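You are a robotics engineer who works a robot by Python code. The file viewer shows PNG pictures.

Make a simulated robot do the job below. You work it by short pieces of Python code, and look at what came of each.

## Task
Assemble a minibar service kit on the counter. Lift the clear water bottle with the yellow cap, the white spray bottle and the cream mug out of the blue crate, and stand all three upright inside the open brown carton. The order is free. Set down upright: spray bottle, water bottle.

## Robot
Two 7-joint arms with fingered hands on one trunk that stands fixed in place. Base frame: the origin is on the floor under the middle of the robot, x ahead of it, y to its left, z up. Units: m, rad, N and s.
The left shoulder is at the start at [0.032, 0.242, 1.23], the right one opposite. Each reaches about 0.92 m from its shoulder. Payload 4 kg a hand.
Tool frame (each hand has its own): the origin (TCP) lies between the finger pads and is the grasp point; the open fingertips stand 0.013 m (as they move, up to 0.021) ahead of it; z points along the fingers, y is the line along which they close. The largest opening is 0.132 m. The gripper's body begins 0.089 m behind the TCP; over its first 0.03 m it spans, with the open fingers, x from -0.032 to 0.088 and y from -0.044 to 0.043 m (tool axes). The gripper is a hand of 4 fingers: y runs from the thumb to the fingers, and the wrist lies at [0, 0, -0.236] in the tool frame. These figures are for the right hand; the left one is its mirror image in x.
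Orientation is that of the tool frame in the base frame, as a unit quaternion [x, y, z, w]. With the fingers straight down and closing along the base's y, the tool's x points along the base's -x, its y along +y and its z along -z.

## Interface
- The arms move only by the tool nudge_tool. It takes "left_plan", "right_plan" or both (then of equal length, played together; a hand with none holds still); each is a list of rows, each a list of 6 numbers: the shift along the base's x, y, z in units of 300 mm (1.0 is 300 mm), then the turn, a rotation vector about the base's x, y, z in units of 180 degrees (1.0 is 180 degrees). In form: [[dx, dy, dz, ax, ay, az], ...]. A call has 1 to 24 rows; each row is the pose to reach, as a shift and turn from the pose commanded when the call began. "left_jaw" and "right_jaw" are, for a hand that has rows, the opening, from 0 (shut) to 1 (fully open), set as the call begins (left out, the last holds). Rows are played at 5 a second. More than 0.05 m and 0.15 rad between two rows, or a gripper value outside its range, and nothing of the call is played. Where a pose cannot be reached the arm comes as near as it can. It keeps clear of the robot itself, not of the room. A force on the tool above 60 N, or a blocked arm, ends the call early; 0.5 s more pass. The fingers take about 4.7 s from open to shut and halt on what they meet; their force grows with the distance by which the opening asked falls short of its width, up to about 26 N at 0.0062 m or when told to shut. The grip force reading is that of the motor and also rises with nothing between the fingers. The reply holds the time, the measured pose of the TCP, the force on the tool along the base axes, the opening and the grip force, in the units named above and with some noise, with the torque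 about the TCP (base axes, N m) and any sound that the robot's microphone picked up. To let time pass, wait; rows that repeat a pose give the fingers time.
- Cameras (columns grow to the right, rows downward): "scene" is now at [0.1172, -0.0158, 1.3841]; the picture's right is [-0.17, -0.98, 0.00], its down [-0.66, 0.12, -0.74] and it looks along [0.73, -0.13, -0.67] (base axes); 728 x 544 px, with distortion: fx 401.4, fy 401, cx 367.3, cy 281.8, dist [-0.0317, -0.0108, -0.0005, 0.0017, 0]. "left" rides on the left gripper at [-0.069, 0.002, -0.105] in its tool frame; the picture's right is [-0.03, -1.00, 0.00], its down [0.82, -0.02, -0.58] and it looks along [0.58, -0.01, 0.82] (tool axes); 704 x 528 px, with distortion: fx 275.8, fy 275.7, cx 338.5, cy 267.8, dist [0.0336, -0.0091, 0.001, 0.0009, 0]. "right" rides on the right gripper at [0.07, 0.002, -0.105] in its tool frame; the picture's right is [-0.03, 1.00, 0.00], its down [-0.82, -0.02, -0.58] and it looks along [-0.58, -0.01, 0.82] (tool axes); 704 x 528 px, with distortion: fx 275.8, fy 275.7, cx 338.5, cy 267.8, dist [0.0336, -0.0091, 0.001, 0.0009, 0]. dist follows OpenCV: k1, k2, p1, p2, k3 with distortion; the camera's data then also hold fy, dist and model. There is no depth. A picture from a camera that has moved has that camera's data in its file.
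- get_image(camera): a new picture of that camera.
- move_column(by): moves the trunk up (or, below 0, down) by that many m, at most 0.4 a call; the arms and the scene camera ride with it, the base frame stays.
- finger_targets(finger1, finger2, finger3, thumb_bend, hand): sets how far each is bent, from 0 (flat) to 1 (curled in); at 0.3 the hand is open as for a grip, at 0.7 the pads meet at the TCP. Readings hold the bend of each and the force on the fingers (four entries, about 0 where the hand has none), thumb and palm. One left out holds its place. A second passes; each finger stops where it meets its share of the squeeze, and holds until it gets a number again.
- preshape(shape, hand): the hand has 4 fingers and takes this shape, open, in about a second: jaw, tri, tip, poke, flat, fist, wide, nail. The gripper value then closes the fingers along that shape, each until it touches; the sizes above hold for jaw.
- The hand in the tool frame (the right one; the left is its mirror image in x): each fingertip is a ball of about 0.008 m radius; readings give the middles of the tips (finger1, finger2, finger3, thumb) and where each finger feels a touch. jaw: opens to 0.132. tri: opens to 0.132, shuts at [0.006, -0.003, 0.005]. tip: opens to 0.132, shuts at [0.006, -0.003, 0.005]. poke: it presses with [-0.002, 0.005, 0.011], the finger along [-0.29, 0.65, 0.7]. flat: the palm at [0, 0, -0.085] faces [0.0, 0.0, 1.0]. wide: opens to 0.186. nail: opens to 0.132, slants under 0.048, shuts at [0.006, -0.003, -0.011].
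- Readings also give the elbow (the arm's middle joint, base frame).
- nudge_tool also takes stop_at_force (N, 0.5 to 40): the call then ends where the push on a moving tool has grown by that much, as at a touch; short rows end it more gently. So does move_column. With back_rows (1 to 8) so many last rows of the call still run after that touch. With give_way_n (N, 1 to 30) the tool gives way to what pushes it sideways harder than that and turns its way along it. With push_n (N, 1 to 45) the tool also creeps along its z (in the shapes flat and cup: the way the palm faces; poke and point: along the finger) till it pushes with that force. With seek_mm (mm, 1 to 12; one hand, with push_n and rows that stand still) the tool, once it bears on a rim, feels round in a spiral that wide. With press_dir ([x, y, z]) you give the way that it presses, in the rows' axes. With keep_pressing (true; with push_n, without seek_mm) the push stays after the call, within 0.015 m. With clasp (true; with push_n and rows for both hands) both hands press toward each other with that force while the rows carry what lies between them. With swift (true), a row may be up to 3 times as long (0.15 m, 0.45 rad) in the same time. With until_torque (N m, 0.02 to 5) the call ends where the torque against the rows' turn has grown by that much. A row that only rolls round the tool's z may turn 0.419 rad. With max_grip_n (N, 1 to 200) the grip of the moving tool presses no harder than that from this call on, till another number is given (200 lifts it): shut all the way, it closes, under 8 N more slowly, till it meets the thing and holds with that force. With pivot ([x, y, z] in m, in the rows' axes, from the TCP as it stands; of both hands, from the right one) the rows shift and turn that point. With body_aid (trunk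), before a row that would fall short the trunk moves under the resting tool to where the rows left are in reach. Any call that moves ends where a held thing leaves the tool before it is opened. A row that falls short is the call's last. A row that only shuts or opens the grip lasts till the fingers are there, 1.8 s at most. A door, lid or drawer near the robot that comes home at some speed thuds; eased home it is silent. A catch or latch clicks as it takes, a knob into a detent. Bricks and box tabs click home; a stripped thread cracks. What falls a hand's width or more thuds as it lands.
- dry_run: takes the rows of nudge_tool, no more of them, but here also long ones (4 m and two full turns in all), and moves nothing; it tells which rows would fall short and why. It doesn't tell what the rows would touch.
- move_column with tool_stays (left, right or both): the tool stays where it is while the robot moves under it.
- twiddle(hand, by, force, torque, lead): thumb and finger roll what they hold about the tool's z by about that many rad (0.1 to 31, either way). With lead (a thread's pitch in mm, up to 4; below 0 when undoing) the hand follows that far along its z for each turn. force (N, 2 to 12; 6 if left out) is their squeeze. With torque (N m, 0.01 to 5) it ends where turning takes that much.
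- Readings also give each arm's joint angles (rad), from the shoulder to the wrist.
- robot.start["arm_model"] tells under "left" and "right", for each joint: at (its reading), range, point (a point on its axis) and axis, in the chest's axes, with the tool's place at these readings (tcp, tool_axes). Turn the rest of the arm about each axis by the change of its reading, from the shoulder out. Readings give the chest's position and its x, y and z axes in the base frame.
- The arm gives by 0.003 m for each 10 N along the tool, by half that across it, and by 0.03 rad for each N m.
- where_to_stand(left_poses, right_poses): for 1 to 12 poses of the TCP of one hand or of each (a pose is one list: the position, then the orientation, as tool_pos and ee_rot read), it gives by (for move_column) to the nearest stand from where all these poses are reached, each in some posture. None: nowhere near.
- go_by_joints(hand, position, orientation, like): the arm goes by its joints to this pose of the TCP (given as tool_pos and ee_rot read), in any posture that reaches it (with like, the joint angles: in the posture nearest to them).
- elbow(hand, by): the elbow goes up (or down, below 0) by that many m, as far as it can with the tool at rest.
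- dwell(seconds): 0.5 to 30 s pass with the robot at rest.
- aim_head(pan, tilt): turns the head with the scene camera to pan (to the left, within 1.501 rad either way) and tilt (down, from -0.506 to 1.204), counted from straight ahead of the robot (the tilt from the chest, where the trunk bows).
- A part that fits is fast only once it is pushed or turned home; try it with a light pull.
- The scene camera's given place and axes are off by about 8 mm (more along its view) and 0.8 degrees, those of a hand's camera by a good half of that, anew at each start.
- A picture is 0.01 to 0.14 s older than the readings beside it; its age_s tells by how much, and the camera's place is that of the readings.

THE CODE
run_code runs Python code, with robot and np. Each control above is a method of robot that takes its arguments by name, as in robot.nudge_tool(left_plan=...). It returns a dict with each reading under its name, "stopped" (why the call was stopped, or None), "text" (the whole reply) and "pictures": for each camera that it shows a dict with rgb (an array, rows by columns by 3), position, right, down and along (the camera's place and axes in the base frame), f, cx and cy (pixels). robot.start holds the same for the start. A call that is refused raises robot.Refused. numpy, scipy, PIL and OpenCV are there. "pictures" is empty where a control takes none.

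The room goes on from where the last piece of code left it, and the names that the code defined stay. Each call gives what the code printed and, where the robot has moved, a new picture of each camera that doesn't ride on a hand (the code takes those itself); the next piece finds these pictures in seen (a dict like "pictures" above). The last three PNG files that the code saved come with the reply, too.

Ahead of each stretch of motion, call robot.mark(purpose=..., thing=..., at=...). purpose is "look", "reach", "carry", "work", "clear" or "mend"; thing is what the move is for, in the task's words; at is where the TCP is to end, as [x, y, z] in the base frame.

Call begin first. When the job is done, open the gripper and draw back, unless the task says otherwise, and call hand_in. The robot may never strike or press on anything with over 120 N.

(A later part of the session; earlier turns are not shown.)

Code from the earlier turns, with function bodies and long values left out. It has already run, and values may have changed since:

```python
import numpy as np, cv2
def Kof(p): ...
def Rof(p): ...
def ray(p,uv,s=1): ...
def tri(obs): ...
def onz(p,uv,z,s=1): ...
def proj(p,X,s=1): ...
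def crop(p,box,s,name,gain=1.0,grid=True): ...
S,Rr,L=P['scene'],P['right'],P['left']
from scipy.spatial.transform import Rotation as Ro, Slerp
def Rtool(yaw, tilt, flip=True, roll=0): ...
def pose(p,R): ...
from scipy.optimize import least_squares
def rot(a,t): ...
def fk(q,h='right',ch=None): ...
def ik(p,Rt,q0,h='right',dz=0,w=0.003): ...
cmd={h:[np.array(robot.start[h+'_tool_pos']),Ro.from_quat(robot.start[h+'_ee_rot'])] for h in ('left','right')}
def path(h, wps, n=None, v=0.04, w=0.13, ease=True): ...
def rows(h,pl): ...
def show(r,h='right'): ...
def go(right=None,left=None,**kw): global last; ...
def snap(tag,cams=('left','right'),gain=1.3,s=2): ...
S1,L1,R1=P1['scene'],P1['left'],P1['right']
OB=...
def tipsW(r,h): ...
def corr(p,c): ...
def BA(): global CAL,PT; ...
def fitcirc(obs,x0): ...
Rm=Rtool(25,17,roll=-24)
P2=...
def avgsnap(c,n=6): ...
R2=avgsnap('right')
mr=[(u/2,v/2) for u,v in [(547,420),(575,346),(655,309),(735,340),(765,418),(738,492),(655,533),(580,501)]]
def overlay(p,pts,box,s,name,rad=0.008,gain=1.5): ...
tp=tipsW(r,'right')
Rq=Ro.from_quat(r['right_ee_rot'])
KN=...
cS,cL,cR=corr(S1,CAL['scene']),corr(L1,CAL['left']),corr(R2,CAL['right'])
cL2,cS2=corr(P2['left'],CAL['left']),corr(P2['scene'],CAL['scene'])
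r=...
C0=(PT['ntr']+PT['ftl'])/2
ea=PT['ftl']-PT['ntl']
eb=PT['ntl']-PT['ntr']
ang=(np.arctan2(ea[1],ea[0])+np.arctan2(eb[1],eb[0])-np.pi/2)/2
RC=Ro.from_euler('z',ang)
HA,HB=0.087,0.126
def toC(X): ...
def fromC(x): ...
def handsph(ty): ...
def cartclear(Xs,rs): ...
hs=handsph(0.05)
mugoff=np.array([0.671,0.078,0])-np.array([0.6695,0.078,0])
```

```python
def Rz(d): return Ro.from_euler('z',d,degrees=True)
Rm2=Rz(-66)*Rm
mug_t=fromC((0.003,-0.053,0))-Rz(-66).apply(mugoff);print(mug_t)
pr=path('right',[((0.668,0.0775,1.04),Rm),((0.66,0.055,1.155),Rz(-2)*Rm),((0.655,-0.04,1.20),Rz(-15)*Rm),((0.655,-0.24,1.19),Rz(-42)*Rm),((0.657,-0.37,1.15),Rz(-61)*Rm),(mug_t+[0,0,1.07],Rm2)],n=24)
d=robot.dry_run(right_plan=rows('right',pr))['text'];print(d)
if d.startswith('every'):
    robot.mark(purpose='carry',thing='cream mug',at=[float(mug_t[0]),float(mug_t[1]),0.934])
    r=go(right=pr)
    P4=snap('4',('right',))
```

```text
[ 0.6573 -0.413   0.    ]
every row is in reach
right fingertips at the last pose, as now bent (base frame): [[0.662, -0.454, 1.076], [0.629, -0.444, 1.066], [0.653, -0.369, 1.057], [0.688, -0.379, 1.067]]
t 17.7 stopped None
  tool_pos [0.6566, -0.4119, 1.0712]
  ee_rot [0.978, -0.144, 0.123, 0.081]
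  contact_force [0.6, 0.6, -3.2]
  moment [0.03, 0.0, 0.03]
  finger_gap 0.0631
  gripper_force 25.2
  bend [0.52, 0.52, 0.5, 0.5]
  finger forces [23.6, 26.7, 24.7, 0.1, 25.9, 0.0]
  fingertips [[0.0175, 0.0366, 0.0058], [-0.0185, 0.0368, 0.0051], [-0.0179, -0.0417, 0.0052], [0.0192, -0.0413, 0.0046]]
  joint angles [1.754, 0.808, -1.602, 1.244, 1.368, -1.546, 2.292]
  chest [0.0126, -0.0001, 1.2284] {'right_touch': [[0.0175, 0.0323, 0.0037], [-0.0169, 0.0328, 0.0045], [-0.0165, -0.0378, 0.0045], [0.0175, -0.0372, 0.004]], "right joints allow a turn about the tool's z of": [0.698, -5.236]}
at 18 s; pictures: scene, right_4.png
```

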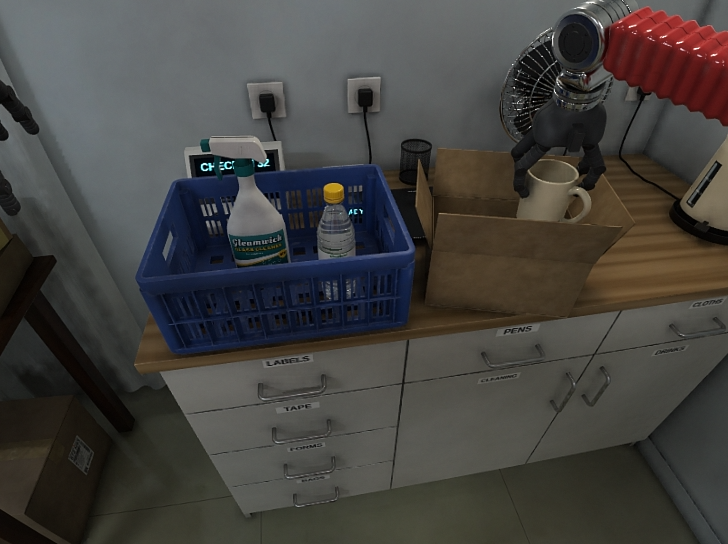

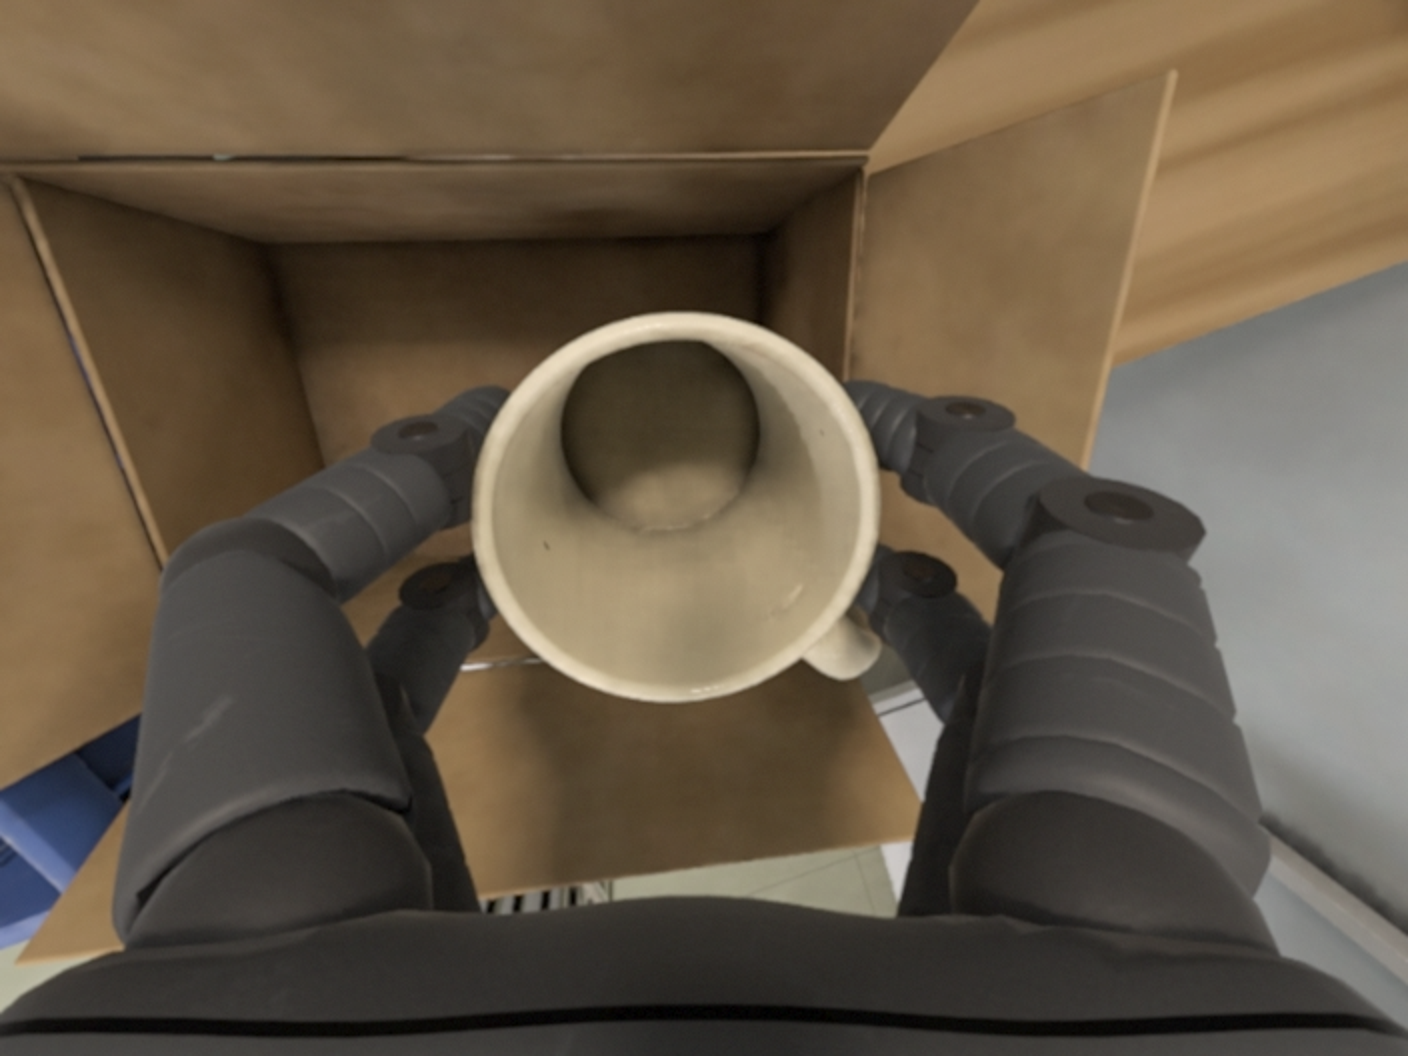

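```python
cR4=corr(P4['right'],CAL['right'])
a,b=toC(onz(cR4,(18,178),0.981,2)),toC(onz(cR4,(860,165),0.981,2));print(a,b)
for z in (0.85,0.855,0.86): print(toC(onz(cR4,(268,244),z,2)),toC(onz(cR4,(765,235),z,2)))
if abs(b[1]+0.126)<0.005:
    robot.mark(purpose='carry',thing='cream mug',at=[float(mug_t[0]),float(mug_t[1]),0.934])
    r=go(right=path('right',[(mug_t+[0,0,0.95],Rm2)],v=0.025))
    if not r['stopped']:
        r=go(right=path('right',[(mug_t+[0,0,0.924],Rm2)],v=0.0025,ease=False),stop_at_force=3)
    P5=snap('5',('right',))
```

```text
[0.0843 0.1281 0.981 ] [ 0.0862 -0.1252  0.981 ]
[0.0854 0.1306 0.85  ] [ 0.0855 -0.128   0.85  ]
[0.0847 0.1282 0.855 ] [ 0.0848 -0.1266  0.855 ]
[0.084  0.1257 0.86  ] [ 0.0841 -0.1253  0.86  ]
t 19.6 stopped None
  tool_pos [0.6569, -0.4119, 0.9519]
  ee_rot [0.978, -0.144, 0.123, 0.081]
  contact_force [0.0, -0.4, -3.2]
  moment [0.02, 0.01, -0.01]
  finger_gap 0.0631
  gripper_force 25.9
  bend [0.52, 0.52, 0.5, 0.5]
  finger forces [23.7, 26.6, 24.9, 0.0, 25.8, 0.1]
  fingertips [[0.0175, 0.0366, 0.0058], [-0.0185, 0.0368, 0.0051], [-0.0179, -0.0417, 0.0052], [0.0192, -0.0413, 0.0046]]
  joint angles [1.588, 0.808, -1.677, 1.251, 1.312, -1.335, 2.358]
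  chest [0.0126, -0.0003, 1.2285] {'right_touch': [[0.0171, 0.0333, 0.0035], [-0.0174, 0.0328, 0.0034], [-0.0173, -0.038, 0.0042], [0.0174, -0.037, 0.0037]], "right joints allow a turn about the tool's z of": [0.698, -5.236]}
t 22.2 stopped stopped in row 10 (right hand): the force on the tool changed by as much as was asked; the commanded pose now lies on the row's line, as far along as the tool got
  tool_pos [0.6565, -0.4125, 0.9338]
  ee_rot [0.979, -0.144, 0.122, 0.081]
  contact_force [-0.7, -0.6, -3.8]
  moment [-0.01, -0.01, 0.02]
  finger_gap 0.0634
  gripper_force 25.9
  bend [0.52, 0.52, 0.5, 0.5]
  finger forces [24.3, 26.1, 25.7, 0.0, 25.7, 0.0]
  fingertips [[0.0175, 0.0366, 0.0058], [-0.0185, 0.0368, 0.0051], [-0.0179, -0.0417, 0.0052], [0.0192, -0.0413, 0.0046]]
  joint angles [1.555, 0.803, -1.674, 1.237, 1.299, -1.307, 2.36]
  chest [0.0124, -0.0002, 1.2284] {'right_touch': [[0.0172, 0.0331, 0.0044], [-0.0172, 0.0341, 0.0039], [-0.0174, -0.038, 0.0047], [0.0174, -0.0367, 0.0039]], "right joints allow a turn about the tool's z of": [0.698, -5.236], 'stopped in row 10 (right hand)': "the force on the tool changed by as much as was asked; the commanded pose now lies on the row's line, as far along as the tool got"}
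at 22 s; pictures: scene, right_5.png
```

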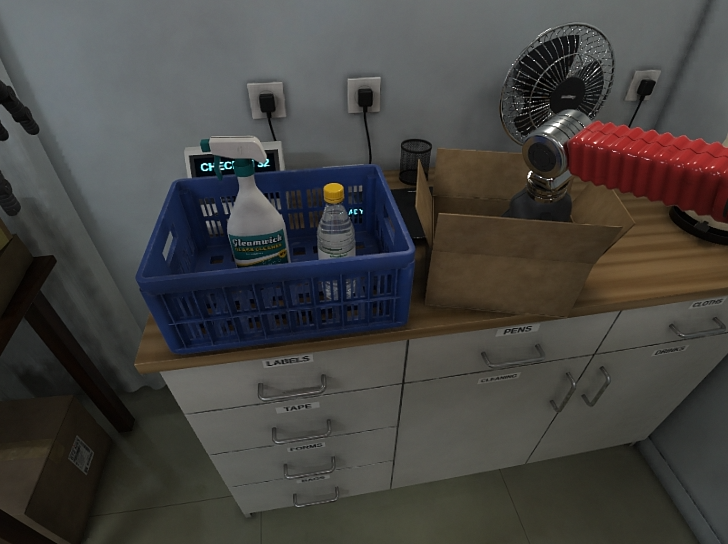

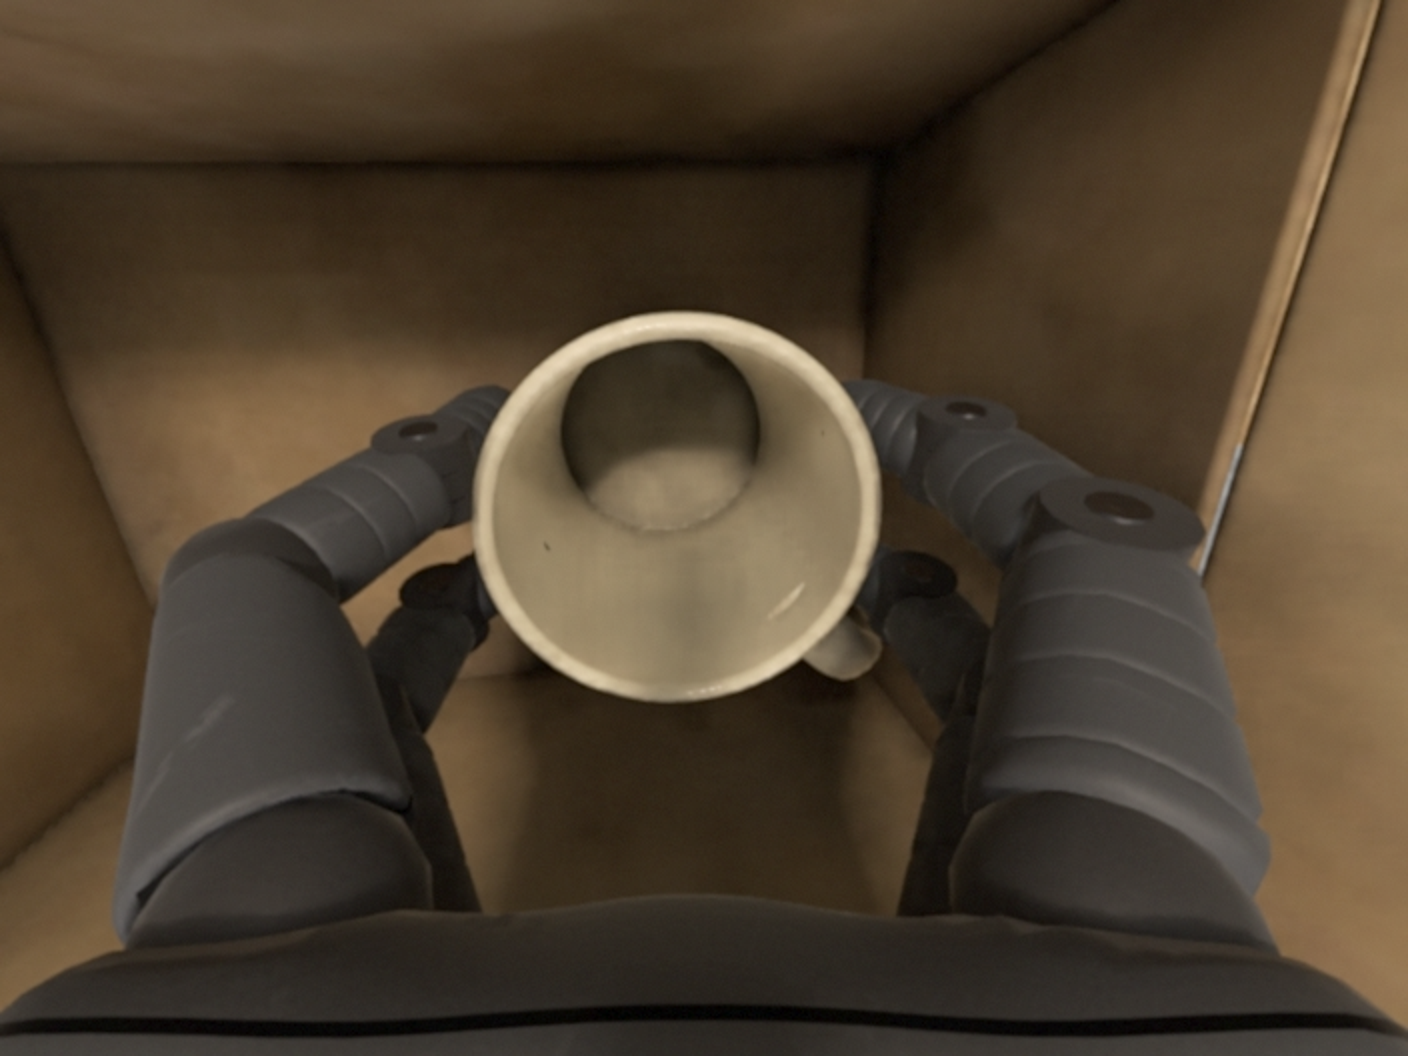

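```python
cmd['right']=[mug_t+[0,0,0.9325],Rm2]
p=mug_t+[0,0,0.9307]
r=go(right=[(p,Rm2)])
if r['right_contact_force'][2]>-1.5:
    robot.mark(purpose='clear',thing='cream mug',at=[float(mug_t[0]),float(mug_t[1]),1.10])
    r=go(right=[(p,Rm2)],right_jaw=0.67)
P5=snap('5',('right',))
```

```text
t 22.9 stopped None
  tool_pos [0.6569, -0.4122, 0.932]
  ee_rot [0.978, -0.144, 0.124, 0.081]
  contact_force [0.3, -0.2, 0.5]
  moment [0.08, 0.0, -0.02]
  finger_gap 0.0634
  gripper_force 25.5
  bend [0.52, 0.52, 0.5, 0.5]
  finger forces [24.7, 25.9, 25.3, 0.1, 25.8, 0.0]
  fingertips [[0.0175, 0.0366, 0.0058], [-0.0185, 0.0368, 0.0051], [-0.0179, -0.0417, 0.0052], [0.0192, -0.0413, 0.0046]]
  joint angles [1.553, 0.805, -1.674, 1.243, 1.297, -1.306, 2.363]
  chest [0.0124, -0.0001, 1.2285] {'right_touch': [[0.0167, 0.0324, 0.0039], [-0.017, 0.0335, 0.0043], [-0.0161, -0.0381, 0.0051], [0.0175, -0.0378, 0.0042]], "right joints allow a turn about the tool's z of": [0.698, -5.236]}
t 24.9 stopped None
  tool_pos [0.6572, -0.412, 0.9321]
  ee_rot [0.978, -0.144, 0.123, 0.081]
  contact_force [-1.8, 0.8, -0.3]
  moment [-0.01, 0.0, -0.06]
  finger_gap 0.0891
  gripper_force 0.1
  bend [0.43, 0.43, 0.43, 0.43]
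  finger forces [0.0, 0.0, 0.0, 0.0, 0.0, 0.1]
  fingertips [[0.0182, 0.0529, 0.0053], [-0.0186, 0.0528, 0.0045], [-0.0184, -0.0526, 0.005], [0.0188, -0.0535, 0.0047]]
  joint angles [1.553, 0.803, -1.672, 1.241, 1.295, -1.307, 2.361]
  chest [0.0124, -0.0001, 1.2285] {'left_mean force': [-0.27, 0.16, 0.0], 'right_mean force': [0.03, -0.21, -0.19], "right joints allow a turn about the tool's z of": [0.698, -5.411]}
at 25 s; pictures: scene, right_5.png
```

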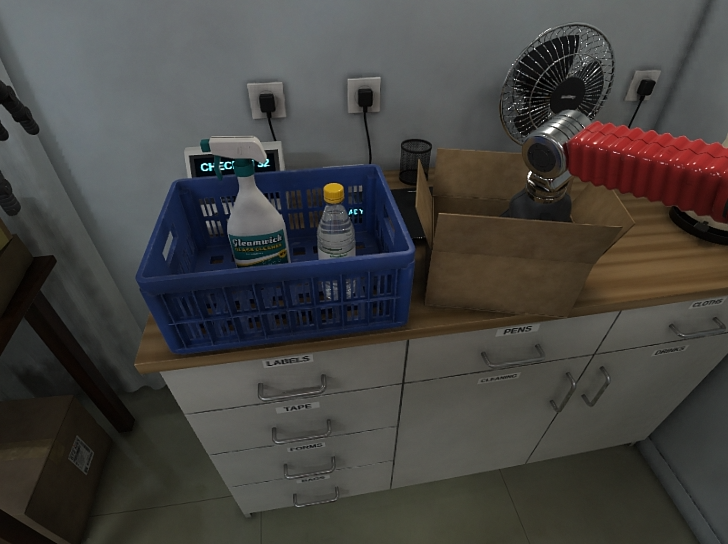

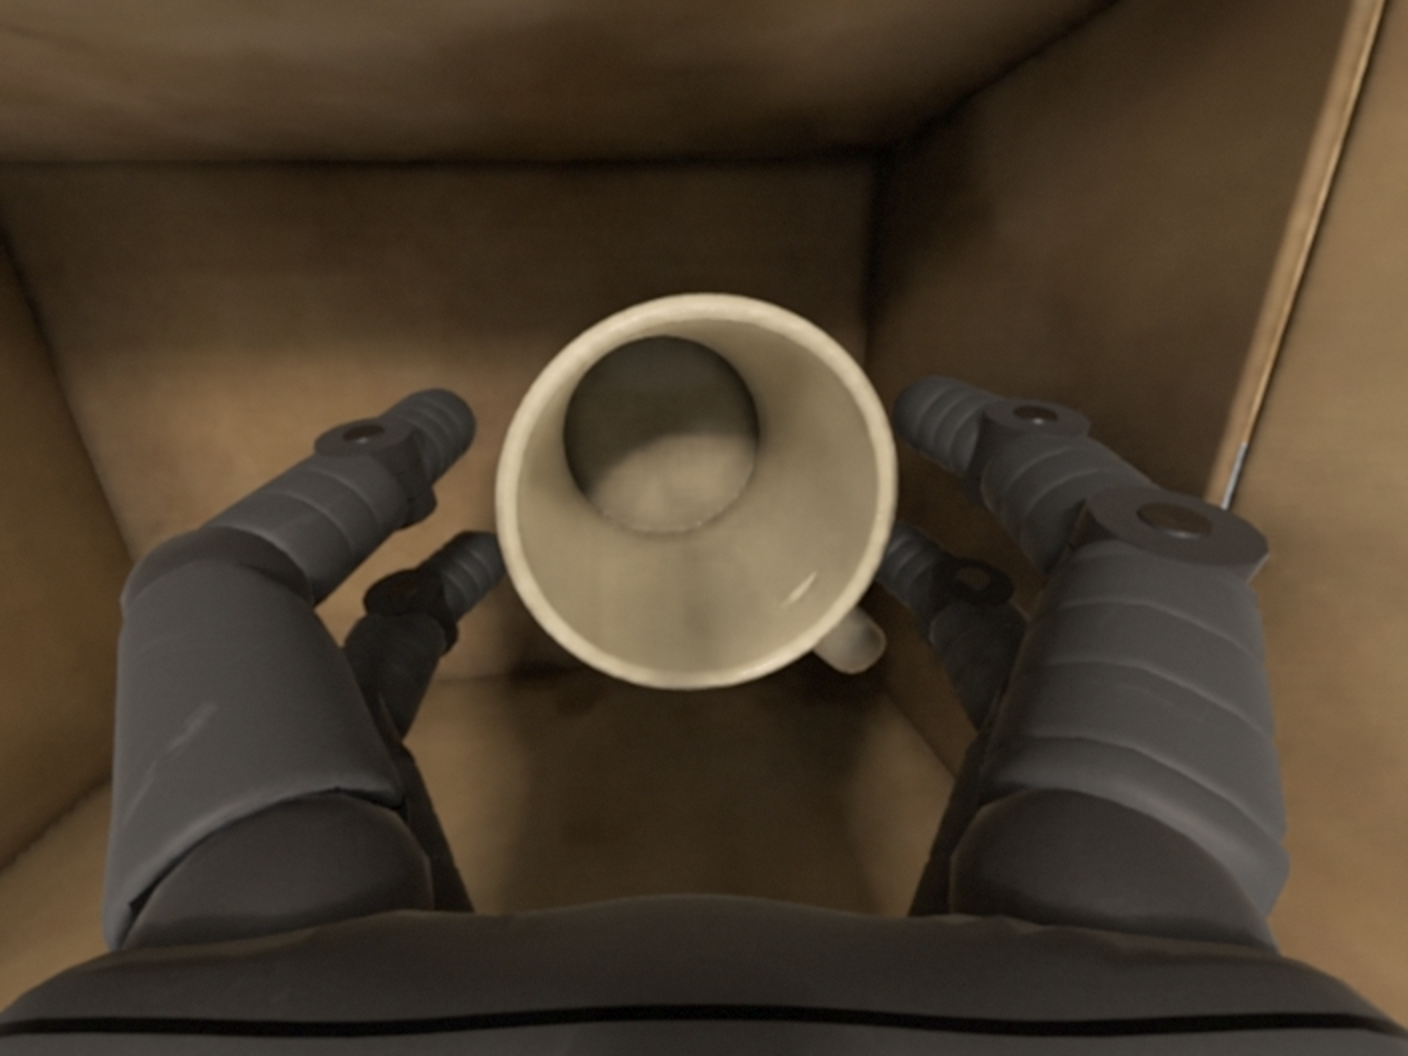

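```python
S5=corr(avgsnap('scene'),CAL['scene']);L5=corr(avgsnap('left'),CAL['left'])
def prof(p,uv,ax):
    o,d=ray(p,uv);t=((np.array(ax)-o[:2])@d[:2])/(d[:2]@d[:2]);X=o+t*d
    n=np.array([-d[1],d[0]]);n/=np.linalg.norm(n);return round(float(X[2]),4),round(float((X[:2]-ax)@n),4)
ax=PT['cap'][:2]
for u in [(323,189),(343.5,189),(323.5,197),(343.7,196),(325,204),(342.5,204),(322.5,212),(347.5,212),(319,222),(351.5,222),(316.7,232),(354.3,232),(316.7,244),(355,244),(317.5,256),(355.3,254)]: print(u,prof(S5,u,ax))
for u in [(296.5,318),(299,350),(302,370),(308,386),(316,396),(325,316),(333,350),(335,367),(332.5,385),(329.5,395)]: print('L',u,prof(L5,u,ax))
cR5=corr(P5['right'],CAL['right'])
mp=np.array([onz(cR5,u,0.954,2) for u in [(496,500),(560,345),(710,292),(840,345),(898,480),(835,620),(690,689),(555,635)]])
mugC=toC(np.r_[least_squares(lambda x:np.linalg.norm(mp[:,:2]-x[:2],axis=1)-x[2],[.66,-.41,.04]).x]);print('mug in carton',mugC)
crop(S5,(185,120,375,310),7,'a.png',1.4);crop(L5,(270,235,460,425),7,'b.png',1.4)
```

```text
(323, 189) (1.0772, 0.0155)
(343.5, 189) (1.0757, -0.0158)
(323.5, 197) (1.0634, 0.0157)
(343.7, 196) (1.0635, -0.0157)
(325, 204) (1.0508, 0.0142)
(342.5, 204) (1.0493, -0.0133)
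(322.5, 212) (1.0366, 0.0191)
(347.5, 212) (1.0344, -0.0208)
(319, 222) (1.0184, 0.026)
(351.5, 222) (1.0154, -0.0268)
(316.7, 232) (0.9995, 0.0313)
(354.3, 232) (0.9956, -0.031)
(316.7, 244) (0.9752, 0.0332)
(355, 244) (0.9708, -0.0318)
(317.5, 256) (0.9495, 0.0339)
(355.3, 254) (0.9492, -0.032)
L (296.5, 318) (0.8653, -0.0303)
L (299, 350) (0.9488, -0.0321)
L (302, 370) (0.9927, -0.0304)
L (308, 386) (1.0249, -0.023)
L (316, 396) (1.045, -0.0117)
L (325, 316) (0.8748, 0.0318)
L (333, 350) (0.9643, 0.033)
L (335, 367) (1.0005, 0.0299)
L (332.5, 385) (1.0326, 0.0192)
L (329.5, 395) (1.0484, 0.011)
mug in carton [ 0.0057 -0.053   0.0379]
at 25 s; pictures: a.png, b.png
```

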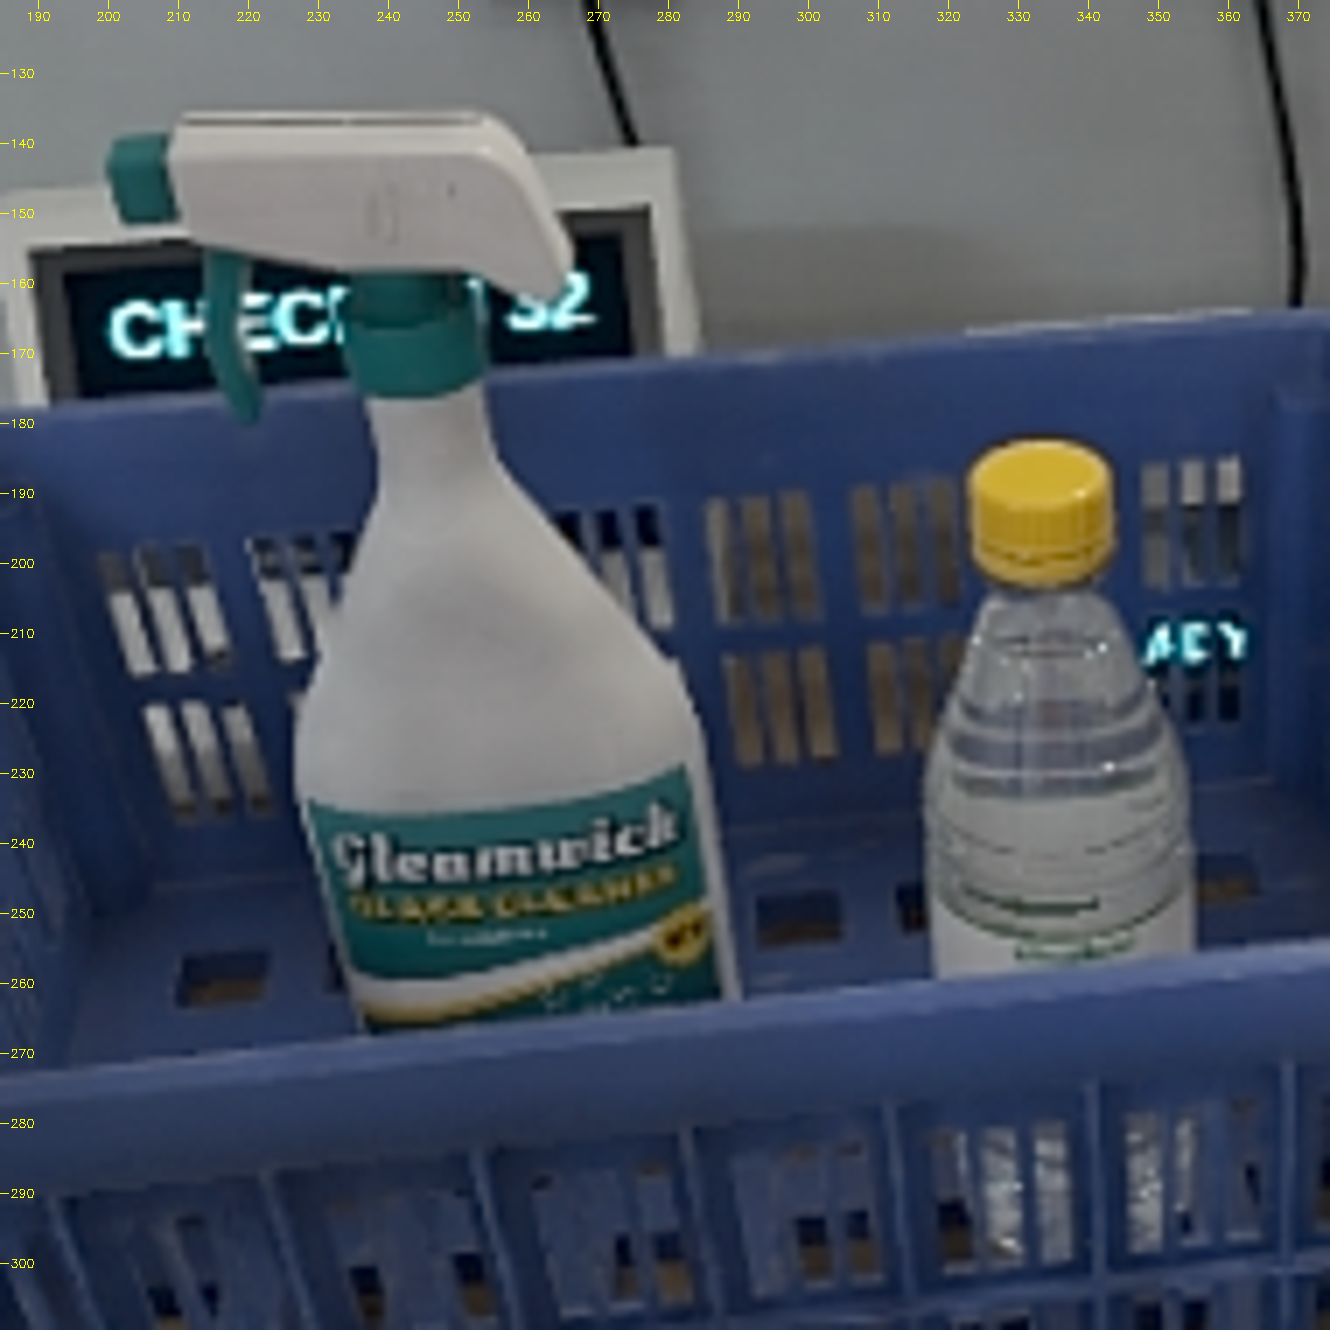

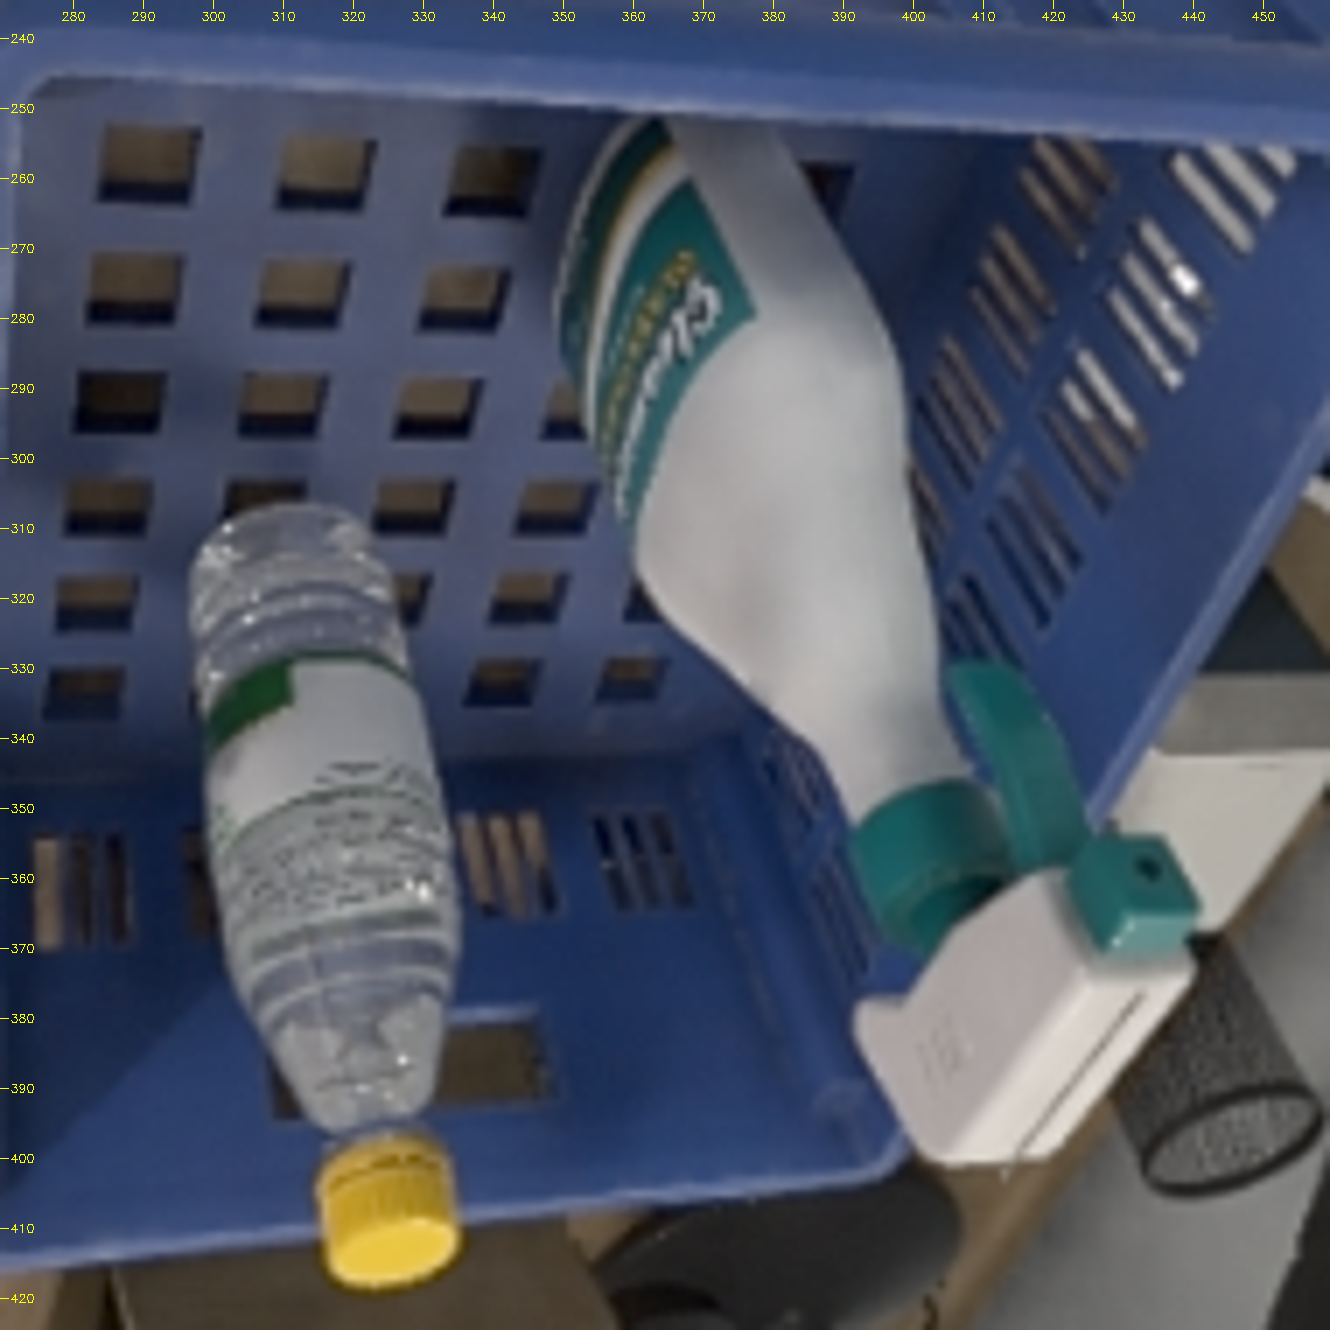

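```python
cS,cL,cR=corr(S1,CAL['scene']),corr(L1,CAL['left']),corr(R2,CAL['right'])
print('collar bottom',fitcirc([(cS,[(235,173),(238,175.3),(244,176.3),(250,175),(254,172)]),(cL,[(390.7,355),(395,349.5),(403,346.3),(409,347)]),(cR,[(u/2,v/2) for u,v in [(1133,3),(1113,55),(1109,100),(1120,150),(1147,185)]])],[.768,.075,1.07,.016]))
print('collar top',fitcirc([(cS,[(234,163),(238,165.3),(243,166),(249,165)]),(cL,[(394.5,366),(398,360),(406,357),(412,358)]),(cR,[(u/2,v/2) for u,v in [(1243,5),(1236,55),(1246,110),(1280,150)]])],[.768,.075,1.09,.016]))
for n,a,b in [('seam front',(210.5,136.8),(432.3,376.5)),('seam rear',(254,136.5),(412.5,401)),('tail',(264.5,162),(391.5,378)),('lower front',(211.5,153.3),(416,360.5)),('upper front',(209,141.3),(424,373.5)),('notch',(252,158),(398.5,377.5))]:
    print(n,*tri([ray(cS,a),ray(cL,b)]))
def onx(p,uv,x):
    o,d=ray(p,uv);return o+d*(x-o[0])/d[0]
for u in [(209,141.3),(211.5,153.3),(232,157.5),(252,158),(264.5,162),(252,141.3),(232,141.3)]: print(u,onx(cS,u,0.758))
for u in [(226.5,226),(233.5,256),(285,225),(290,260),(238.5,187),(255,184)]: print(u,prof(cS,u,np.array([.769,.076])))
```

```text
collar bottom (array([0.7686, 0.0768, 1.0717, 0.0161]), np.float64(0.0022206932868962994))
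collar top (array([0.7671, 0.0769, 1.0885, 0.0143]), np.float64(0.004592325632851795))
seam front [0.7693 0.1167 1.1336] [np.float64(0.0007856568082069842), np.float64(0.0007856568082069935)]
seam rear [0.7712 0.0509 1.1283] [np.float64(0.0008769630654024747), np.float64(0.0008769630654022437)]
tail [0.7598 0.0406 1.0887] [np.float64(0.0016676916557248208), np.float64(0.0016676916557249197)]
lower front [0.7567 0.1188 1.1125] [np.float64(0.0005959872652109657), np.float64(0.0005959872652108856)]
upper front [0.7592 0.1186 1.1304] [np.float64(0.001012554563121162), np.float64(0.0010125545631209025)]
notch [0.76   0.0589 1.0982] [np.float64(0.0005882497711008602), np.float64(0.0005882497711011023)]
(209, 141.3) [0.758  0.118  1.1319]
(211.5, 153.3) [0.758  0.1189 1.1126]
(232, 157.5) [0.758  0.0893 1.1031]
(252, 158) [0.758  0.0585 1.0997]
(264.5, 162) [0.758  0.04   1.0913]
(252, 141.3) [0.758  0.0536 1.127 ]
(232, 141.3) [0.758  0.0838 1.1293]
(226.5, 226) (0.9768, 0.0508)
(233.5, 256) (0.9094, 0.0529)
(285, 225) (0.9576, -0.0523)
(290, 260) (0.8737, -0.0513)
(238.5, 187) (1.0464, 0.0152)
(255, 184) (1.0472, -0.0128)
at 25 s; pictures: none, as the robot has not moved
```

```python
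from scipy.optimize import minimize
HA=0.086
th=np.linspace(0,2*np.pi,48,endpoint=False);n_=2.6
SP=np.c_[0.052*np.sign(np.cos(th))*np.abs(np.cos(th))**(2/n_),0.0285*np.sign(np.sin(th))*np.abs(np.sin(th))**(2/n_)]
mc=np.array([0.005,-0.053]);hs2=handsph(0.032)
def lay(x,psi,det=False):
    w=x[:2];s=x[2:4];c,sn=np.cos(np.radians(psi)),np.sin(np.radians(psi));pts=s+SP@np.array([[c,sn],[-sn,c]])
    cw=[HA-abs(w[0])-.0325,HB-abs(w[1])-.0325,np.linalg.norm(w-mc)-.0715]
    cs=[HA-np.abs(pts[:,0]).max(),HB-np.abs(pts[:,1]).max(),np.linalg.norm(pts-mc,axis=1).min()-.039,np.linalg.norm(pts-w,axis=1).min()-.0325]
    R=Rtool(psi-24,60);X=np.r_[s,1.075]+R.apply(hs2[:,:3]-[-.018,0,.005])
    dh=np.hypot(np.maximum(np.linalg.norm(X[:,:2]-w,axis=1)-.016,0),np.maximum(X[:,2]-1.073,0))-hs2[:,3]
    al=np.r_[np.array(cw)+.005,cs,dh.min()]
    return (np.round(cw,3),np.round(cs,3),dh.min().round(3),cartclear(fromC(X),hs2[:,3]).min().round(3)) if det else -al.min()
for psi in (0,15,30,45,60,75,90,-20):
    res=[]
    for x0 in ([-.04,.06,.04,.06],[.04,.075,-.04,.055],[-.04,.02,.02,.08],[.04,.02,-.02,.08],[-.04,.08,.03,.04]):
        s=minimize(lay,x0,args=(psi,),method='Nelder-Mead',options=dict(xatol=1e-4,fatol=1e-5));res.append((s.fun,s.x))
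    res.sort(key=lambda t:t[0])
    print(psi,res[0][1].round(3),*lay(res[0][1],psi,True))
```

```text
0 [-0.042  0.015  0.016  0.081] [0.011 0.079 0.011] [0.018 0.016 0.067 0.016] 0.02 0.032
15 [ 0.043  0.02  -0.019  0.078] [0.011 0.073 0.011] [0.016 0.016 0.065 0.016] 0.042 0.036
30 [ 0.042  0.021 -0.021  0.071] [0.011 0.073 0.011] [0.016 0.016 0.056 0.016] 0.037 0.037
45 [ 0.042  0.021 -0.022  0.065] [0.011 0.073 0.011] [0.02  0.016 0.045 0.016] 0.031 0.033
60 [ 0.043  0.02  -0.023  0.061] [0.011 0.073 0.011] [0.024 0.016 0.035 0.016] 0.025 0.028
75 [ 0.04   0.026 -0.035  0.056] [0.014 0.068 0.015] [0.019 0.019 0.03  0.019] 0.027 0.023
90 [-0.04   0.077  0.039  0.05 ] [0.014 0.016 0.066] [0.019 0.024 0.019 0.019] 0.02 0.037
-20 [-0.041  0.016  0.018  0.075] [0.012 0.077 0.012] [0.017 0.017 0.058 0.017] 0.022 0.034
at 25 s; pictures: none, as the robot has not moved
```

```python
Rw=Rtool(5,8);Rw2=Rtool(-17,8)
wt=np.array([0.6797,-0.0635,0.9935])-Rw.apply([0,0,.005]);print(wt)
wp=fromC((-0.04,0.076,0.9885))-Rw2.apply([0,0,.005])
h=handsph(0.047);print('place clear',cartclear(wp+Rw2.apply(h[:,:3]),h[:,3]).min())
p1=path('right',[(mug_t+[0,0,1.01],Rm2),(mug_t+[0.002,0.03,1.09],Rtool(-33,14,roll=-18)),((0.668,-0.26,1.135),Rtool(-10,10,roll=-5)),((0.677,-0.11,1.13),Rw),((wt[0],wt[1]-.001,1.10),Rw)],v=0.038)
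d=robot.dry_run(right_plan=rows('right',p1))['text'];print(len(p1),d);print(np.array([p for p,_ in p1]))
if d.startswith('every'):
    robot.mark(purpose='reach',thing='clear water bottle with the yellow cap',at=list(map(float,wt)))
    r=go(right=p1)
    P6=snap('6',('right',))
```

```text
[ 0.679  -0.0636  0.9985]
place clear -0.003237306956314508
15 every row is in reach
right fingertips at the last pose, as now bent (base frame): [[0.701, -0.115, 1.098], [0.665, -0.118, 1.093], [0.656, -0.013, 1.093], [0.693, -0.009, 1.098]]
[[ 0.6573 -0.413   0.9477]
 [ 0.6573 -0.413   0.9792]
 [ 0.6573 -0.4128  1.0153]
 [ 0.6579 -0.4034  1.0543]
 [ 0.6591 -0.3862  1.0863]
 [ 0.6607 -0.3626  1.1054]
 [ 0.6633 -0.3275  1.1216]
 [ 0.6661 -0.2879  1.1323]
 [ 0.6686 -0.2506  1.135 ]
 [ 0.671  -0.2133  1.1346]
 [ 0.6734 -0.1753  1.1336]
 [ 0.6755 -0.1383  1.1319]
 [ 0.6773 -0.1041  1.1289]
 [ 0.6785 -0.0778  1.1119]
 [ 0.679  -0.0646  1.1   ]]
t 28.4 stopped None
  tool_pos [0.6773, -0.0644, 1.1002]
  ee_rot [0.997, 0.043, 0.069, -0.005]
  contact_force [0.3, -0.4, 0.3]
  moment [-0.01, -0.01, 0.04]
  finger_gap 0.0892
  gripper_force 0.0
  bend [0.43, 0.43, 0.43, 0.43]
  finger forces [0.0, 0.0, 0.0, 0.0, 0.0, 0.0]
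  fingertips [[0.0174, 0.0513, 0.0044], [-0.0186, 0.0528, 0.0045], [-0.0178, -0.0516, 0.0046], [0.0188, -0.0535, 0.0047]]
  joint angles [1.761, 0.129, -1.508, 0.845, 1.546, -1.613, 2.199]
  chest [0.0123, -0.0001, 1.2289] {"right joints allow a turn about the tool's z of": [0.698, -5.061]}
at 28 s; pictures: scene, right_6.png
```

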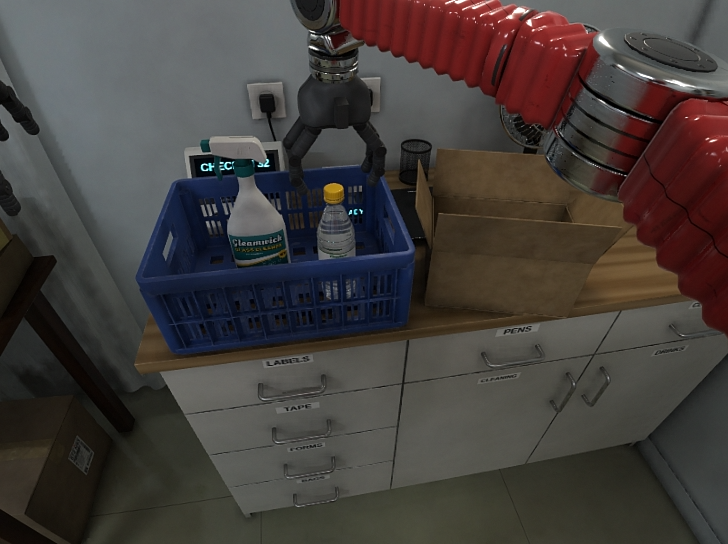

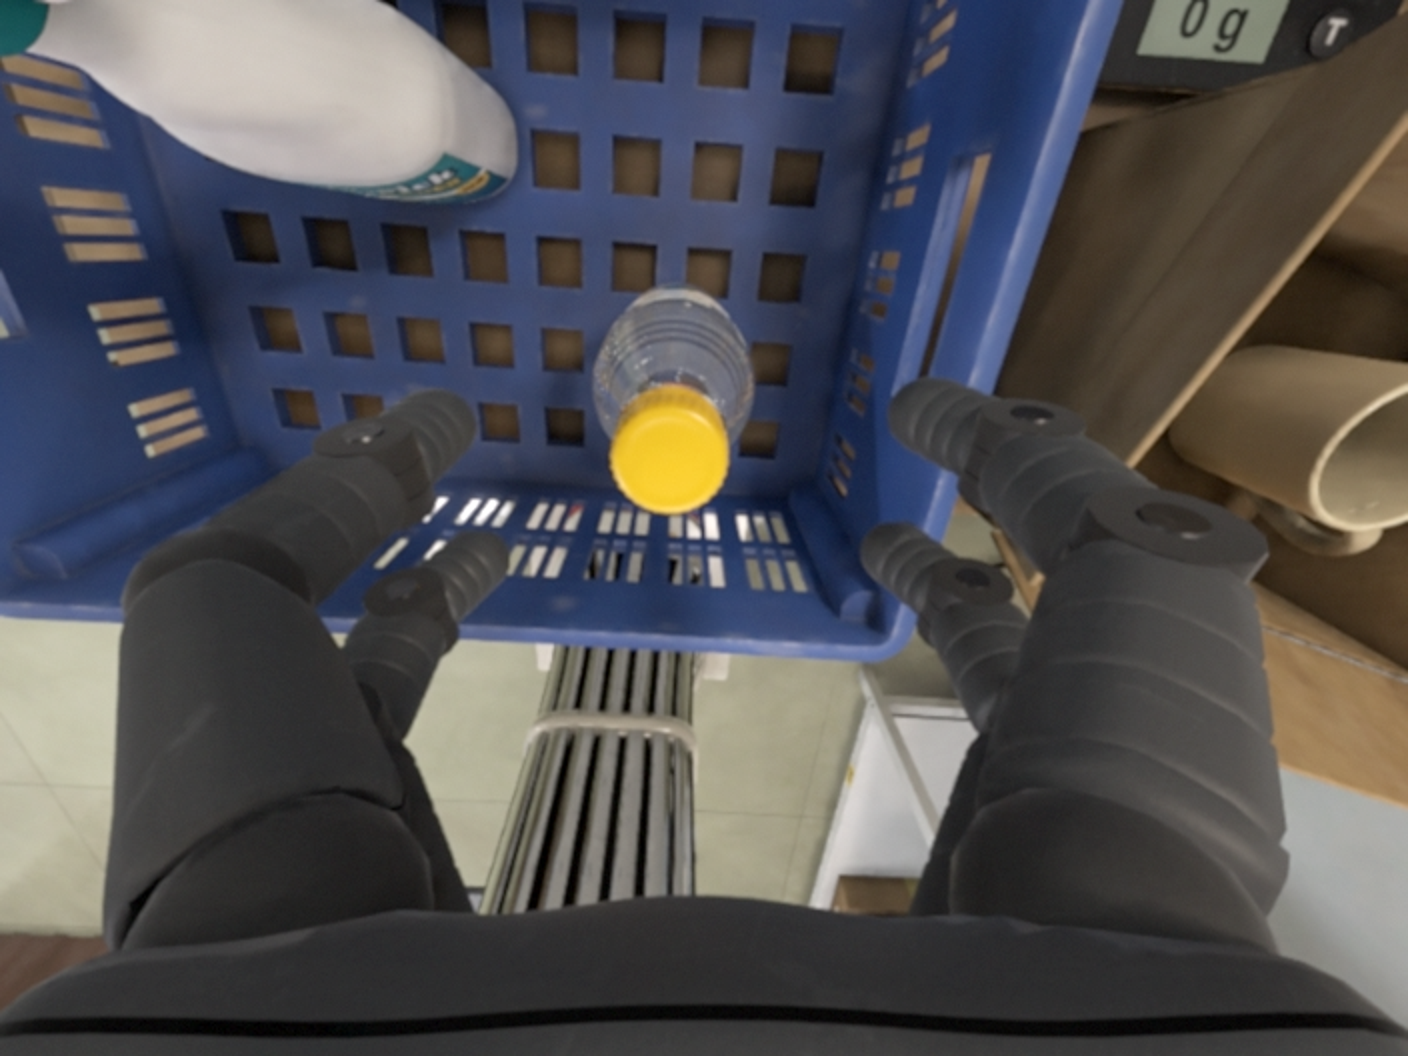

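```python
cR6=corr(P6['right'],CAL['right'])
print(tri([ray(cR6,(670.5,461),2),ray(cS,OB['cap']['S1']),ray(cL,OB['cap']['L1'])]),onz(cR6,(670.5,461),1.0775,2))
print('tcp',P6['right']['position']-Ro.from_quat(r['right_ee_rot']).apply([0.07,0.002,-0.105]))
h=handsph(0.044)
for yaw in (-40,-30,-17,0,15,28):
    R=Rtool(yaw,8);row=[]
    for a,b in ((-0.038,0.076),(-0.038,0.068),(-0.038,0.06),(-0.038,0.05),(0.039,0.028)):
        w=fromC((a,b,0.9885))-R.apply([0,0,.005]);row.append(round(float(cartclear(w+R.apply(h[:,:3]),h[:,3]).min()),4))
    print(yaw,row)
for w,psis,x0 in (((-0.039,0.068),(90,100,110),[.04,.05]),((-0.039,0.062),(90,100,110),[.04,.05]),((0.039,0.028),(45,60,75,90),[-.03,.06])):
    for psi in psis:
        def f(s):
            a,b,c,d=lay(np.r_[w,s],psi,True);return -min(b.min(),c,d)
        best=min(((f([a,b]),a,b) for a in np.arange(x0[0]-.012,x0[0]+.013,.002) for b in np.arange(.03,.075,.004)))
        print(w,psi,np.round(best,3),*lay(np.r_[w,best[1:]],psi,True))
```

```text
(array([ 0.6796, -0.0621,  1.0774]), [np.float64(0.0013731712615605838), np.float64(0.000990547499014243), np.float64(0.0007215344587348349)]) [ 0.6804 -0.0609  1.0775]
tcp [ 0.6778 -0.0637  1.0993]
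-40 [-0.0037, 0.0037, 0.0067, 0.0067, 0.0078]
-30 [-0.0031, 0.0042, 0.0118, 0.0134, 0.0139]
-17 [-0.0005, 0.0069, 0.0146, 0.0225, 0.0228]
0 [-0.0015, 0.0058, 0.0106, 0.0106, 0.0113]
15 [-0.001, 0.0013, 0.0013, 0.0013, 0.0031]
28 [-0.0045, -0.0045, -0.0045, -0.0045, -0.0019]
(-0.039, 0.068) 90 [-0.016  0.04   0.05 ] [0.014 0.025 0.057] [0.018 0.024 0.019 0.019] 0.016 0.036
(-0.039, 0.068) 100 [-0.015  0.04   0.046] [0.014 0.025 0.057] [0.015 0.028 0.018 0.016] 0.023 0.031
(-0.039, 0.068) 110 [-0.012  0.038  0.062] [0.014 0.025 0.057] [0.013 0.013 0.034 0.012] 0.018 0.029
(-0.039, 0.062) 90 [-0.016  0.042  0.046] [0.014 0.032 0.052] [0.016 0.028 0.016 0.02 ] 0.016 0.034
(-0.039, 0.062) 100 [-0.015  0.04   0.046] [0.014 0.032 0.052] [0.015 0.028 0.018 0.016] 0.019 0.031
(-0.039, 0.062) 110 [-0.013  0.038  0.062] [0.014 0.032 0.052] [0.013 0.013 0.034 0.013] 0.016 0.029
(0.039, 0.028) 45 [-0.013 -0.028  0.066] [0.014 0.066 0.016] [0.013 0.015 0.048 0.014] 0.032 0.029
(0.039, 0.028) 60 [-0.015 -0.032  0.058] [0.014 0.066 0.016] [0.015 0.019 0.037 0.016] 0.028 0.024
(0.039, 0.028) 75 [-0.017 -0.036  0.05 ] [0.014 0.066 0.016] [0.017 0.024 0.026 0.017] 0.026 0.023
(0.039, 0.028) 90 [-0.018 -0.04   0.046] [0.014 0.066 0.016] [0.018 0.028 0.02  0.019] 0.026 0.022
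at 28 s; pictures: none, as the robot has not moved
```

```python
wt=np.array([0.6803,-0.0622,0.9995])
robot.mark(purpose='reach',thing='clear water bottle with the yellow cap',at=list(map(float,wt)))
r=go(right=path('right',[(wt,Rw)],v=0.02))
if not r['stopped'] and np.linalg.norm(r['right_contact_force'])<4:
    r=go(right=[tuple(cmd['right'])],right_jaw=0.0,max_grip_n=18)
P7=snap('7')
```

```text
t 30.3 stopped None
  tool_pos [0.6787, -0.0614, 1.0009]
  ee_rot [0.997, 0.043, 0.069, -0.005]
  contact_force [-0.3, -0.3, 0.2]
  moment [-0.02, 0.02, -0.02]
  finger_gap 0.0892
  gripper_force 0.0
  bend [0.43, 0.43, 0.43, 0.43]
  finger forces [0.0, 0.0, 0.0, 0.0, 0.0, 0.0]
  fingertips [[0.0174, 0.0513, 0.0044], [-0.0186, 0.0528, 0.0045], [-0.0178, -0.0516, 0.0046], [0.0188, -0.0535, 0.0047]]
  joint angles [1.621, 0.154, -1.566, 0.906, 1.491, -1.468, 2.239]
  chest [0.0125, -0.0001, 1.2297] {"right joints allow a turn about the tool's z of": [0.698, -5.236]}
t 32.6 stopped None
  tool_pos [0.6788, -0.0609, 1.0011]
  ee_rot [0.997, 0.043, 0.069, -0.005]
  contact_force [-0.6, 1.0, 0.1]
  moment [0.01, -0.04, 0.02]
  finger_gap 0.0479
  gripper_force 18.0
  bend [0.57, 0.57, 0.55, 0.55]
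  finger forces [13.6, 16.1, 13.6, 0.0, 14.8, 0.1]
  fingertips [[0.0188, 0.0298, 0.0047], [-0.0174, 0.0286, 0.0048], [-0.0177, -0.0328, 0.0046], [0.0197, -0.0318, 0.0046]]
  joint angles [1.621, 0.154, -1.566, 0.904, 1.489, -1.468, 2.238]
  chest [0.0124, 0.0001, 1.2297] {'left_mean force': [-0.02, -0.01, -0.03], 'right_mean force': [-0.03, 0.09, 0.03], 'right_touch': [[0.0156, 0.0255, 0.006], [-0.0165, 0.0243, 0.0049], [-0.0159, -0.0289, 0.0054], [0.0176, -0.0282, 0.0058]], "right joints allow a turn about the tool's z of": [0.698, -5.236]}
at 33 s; pictures: scene, left_7.png, right_7.png
```

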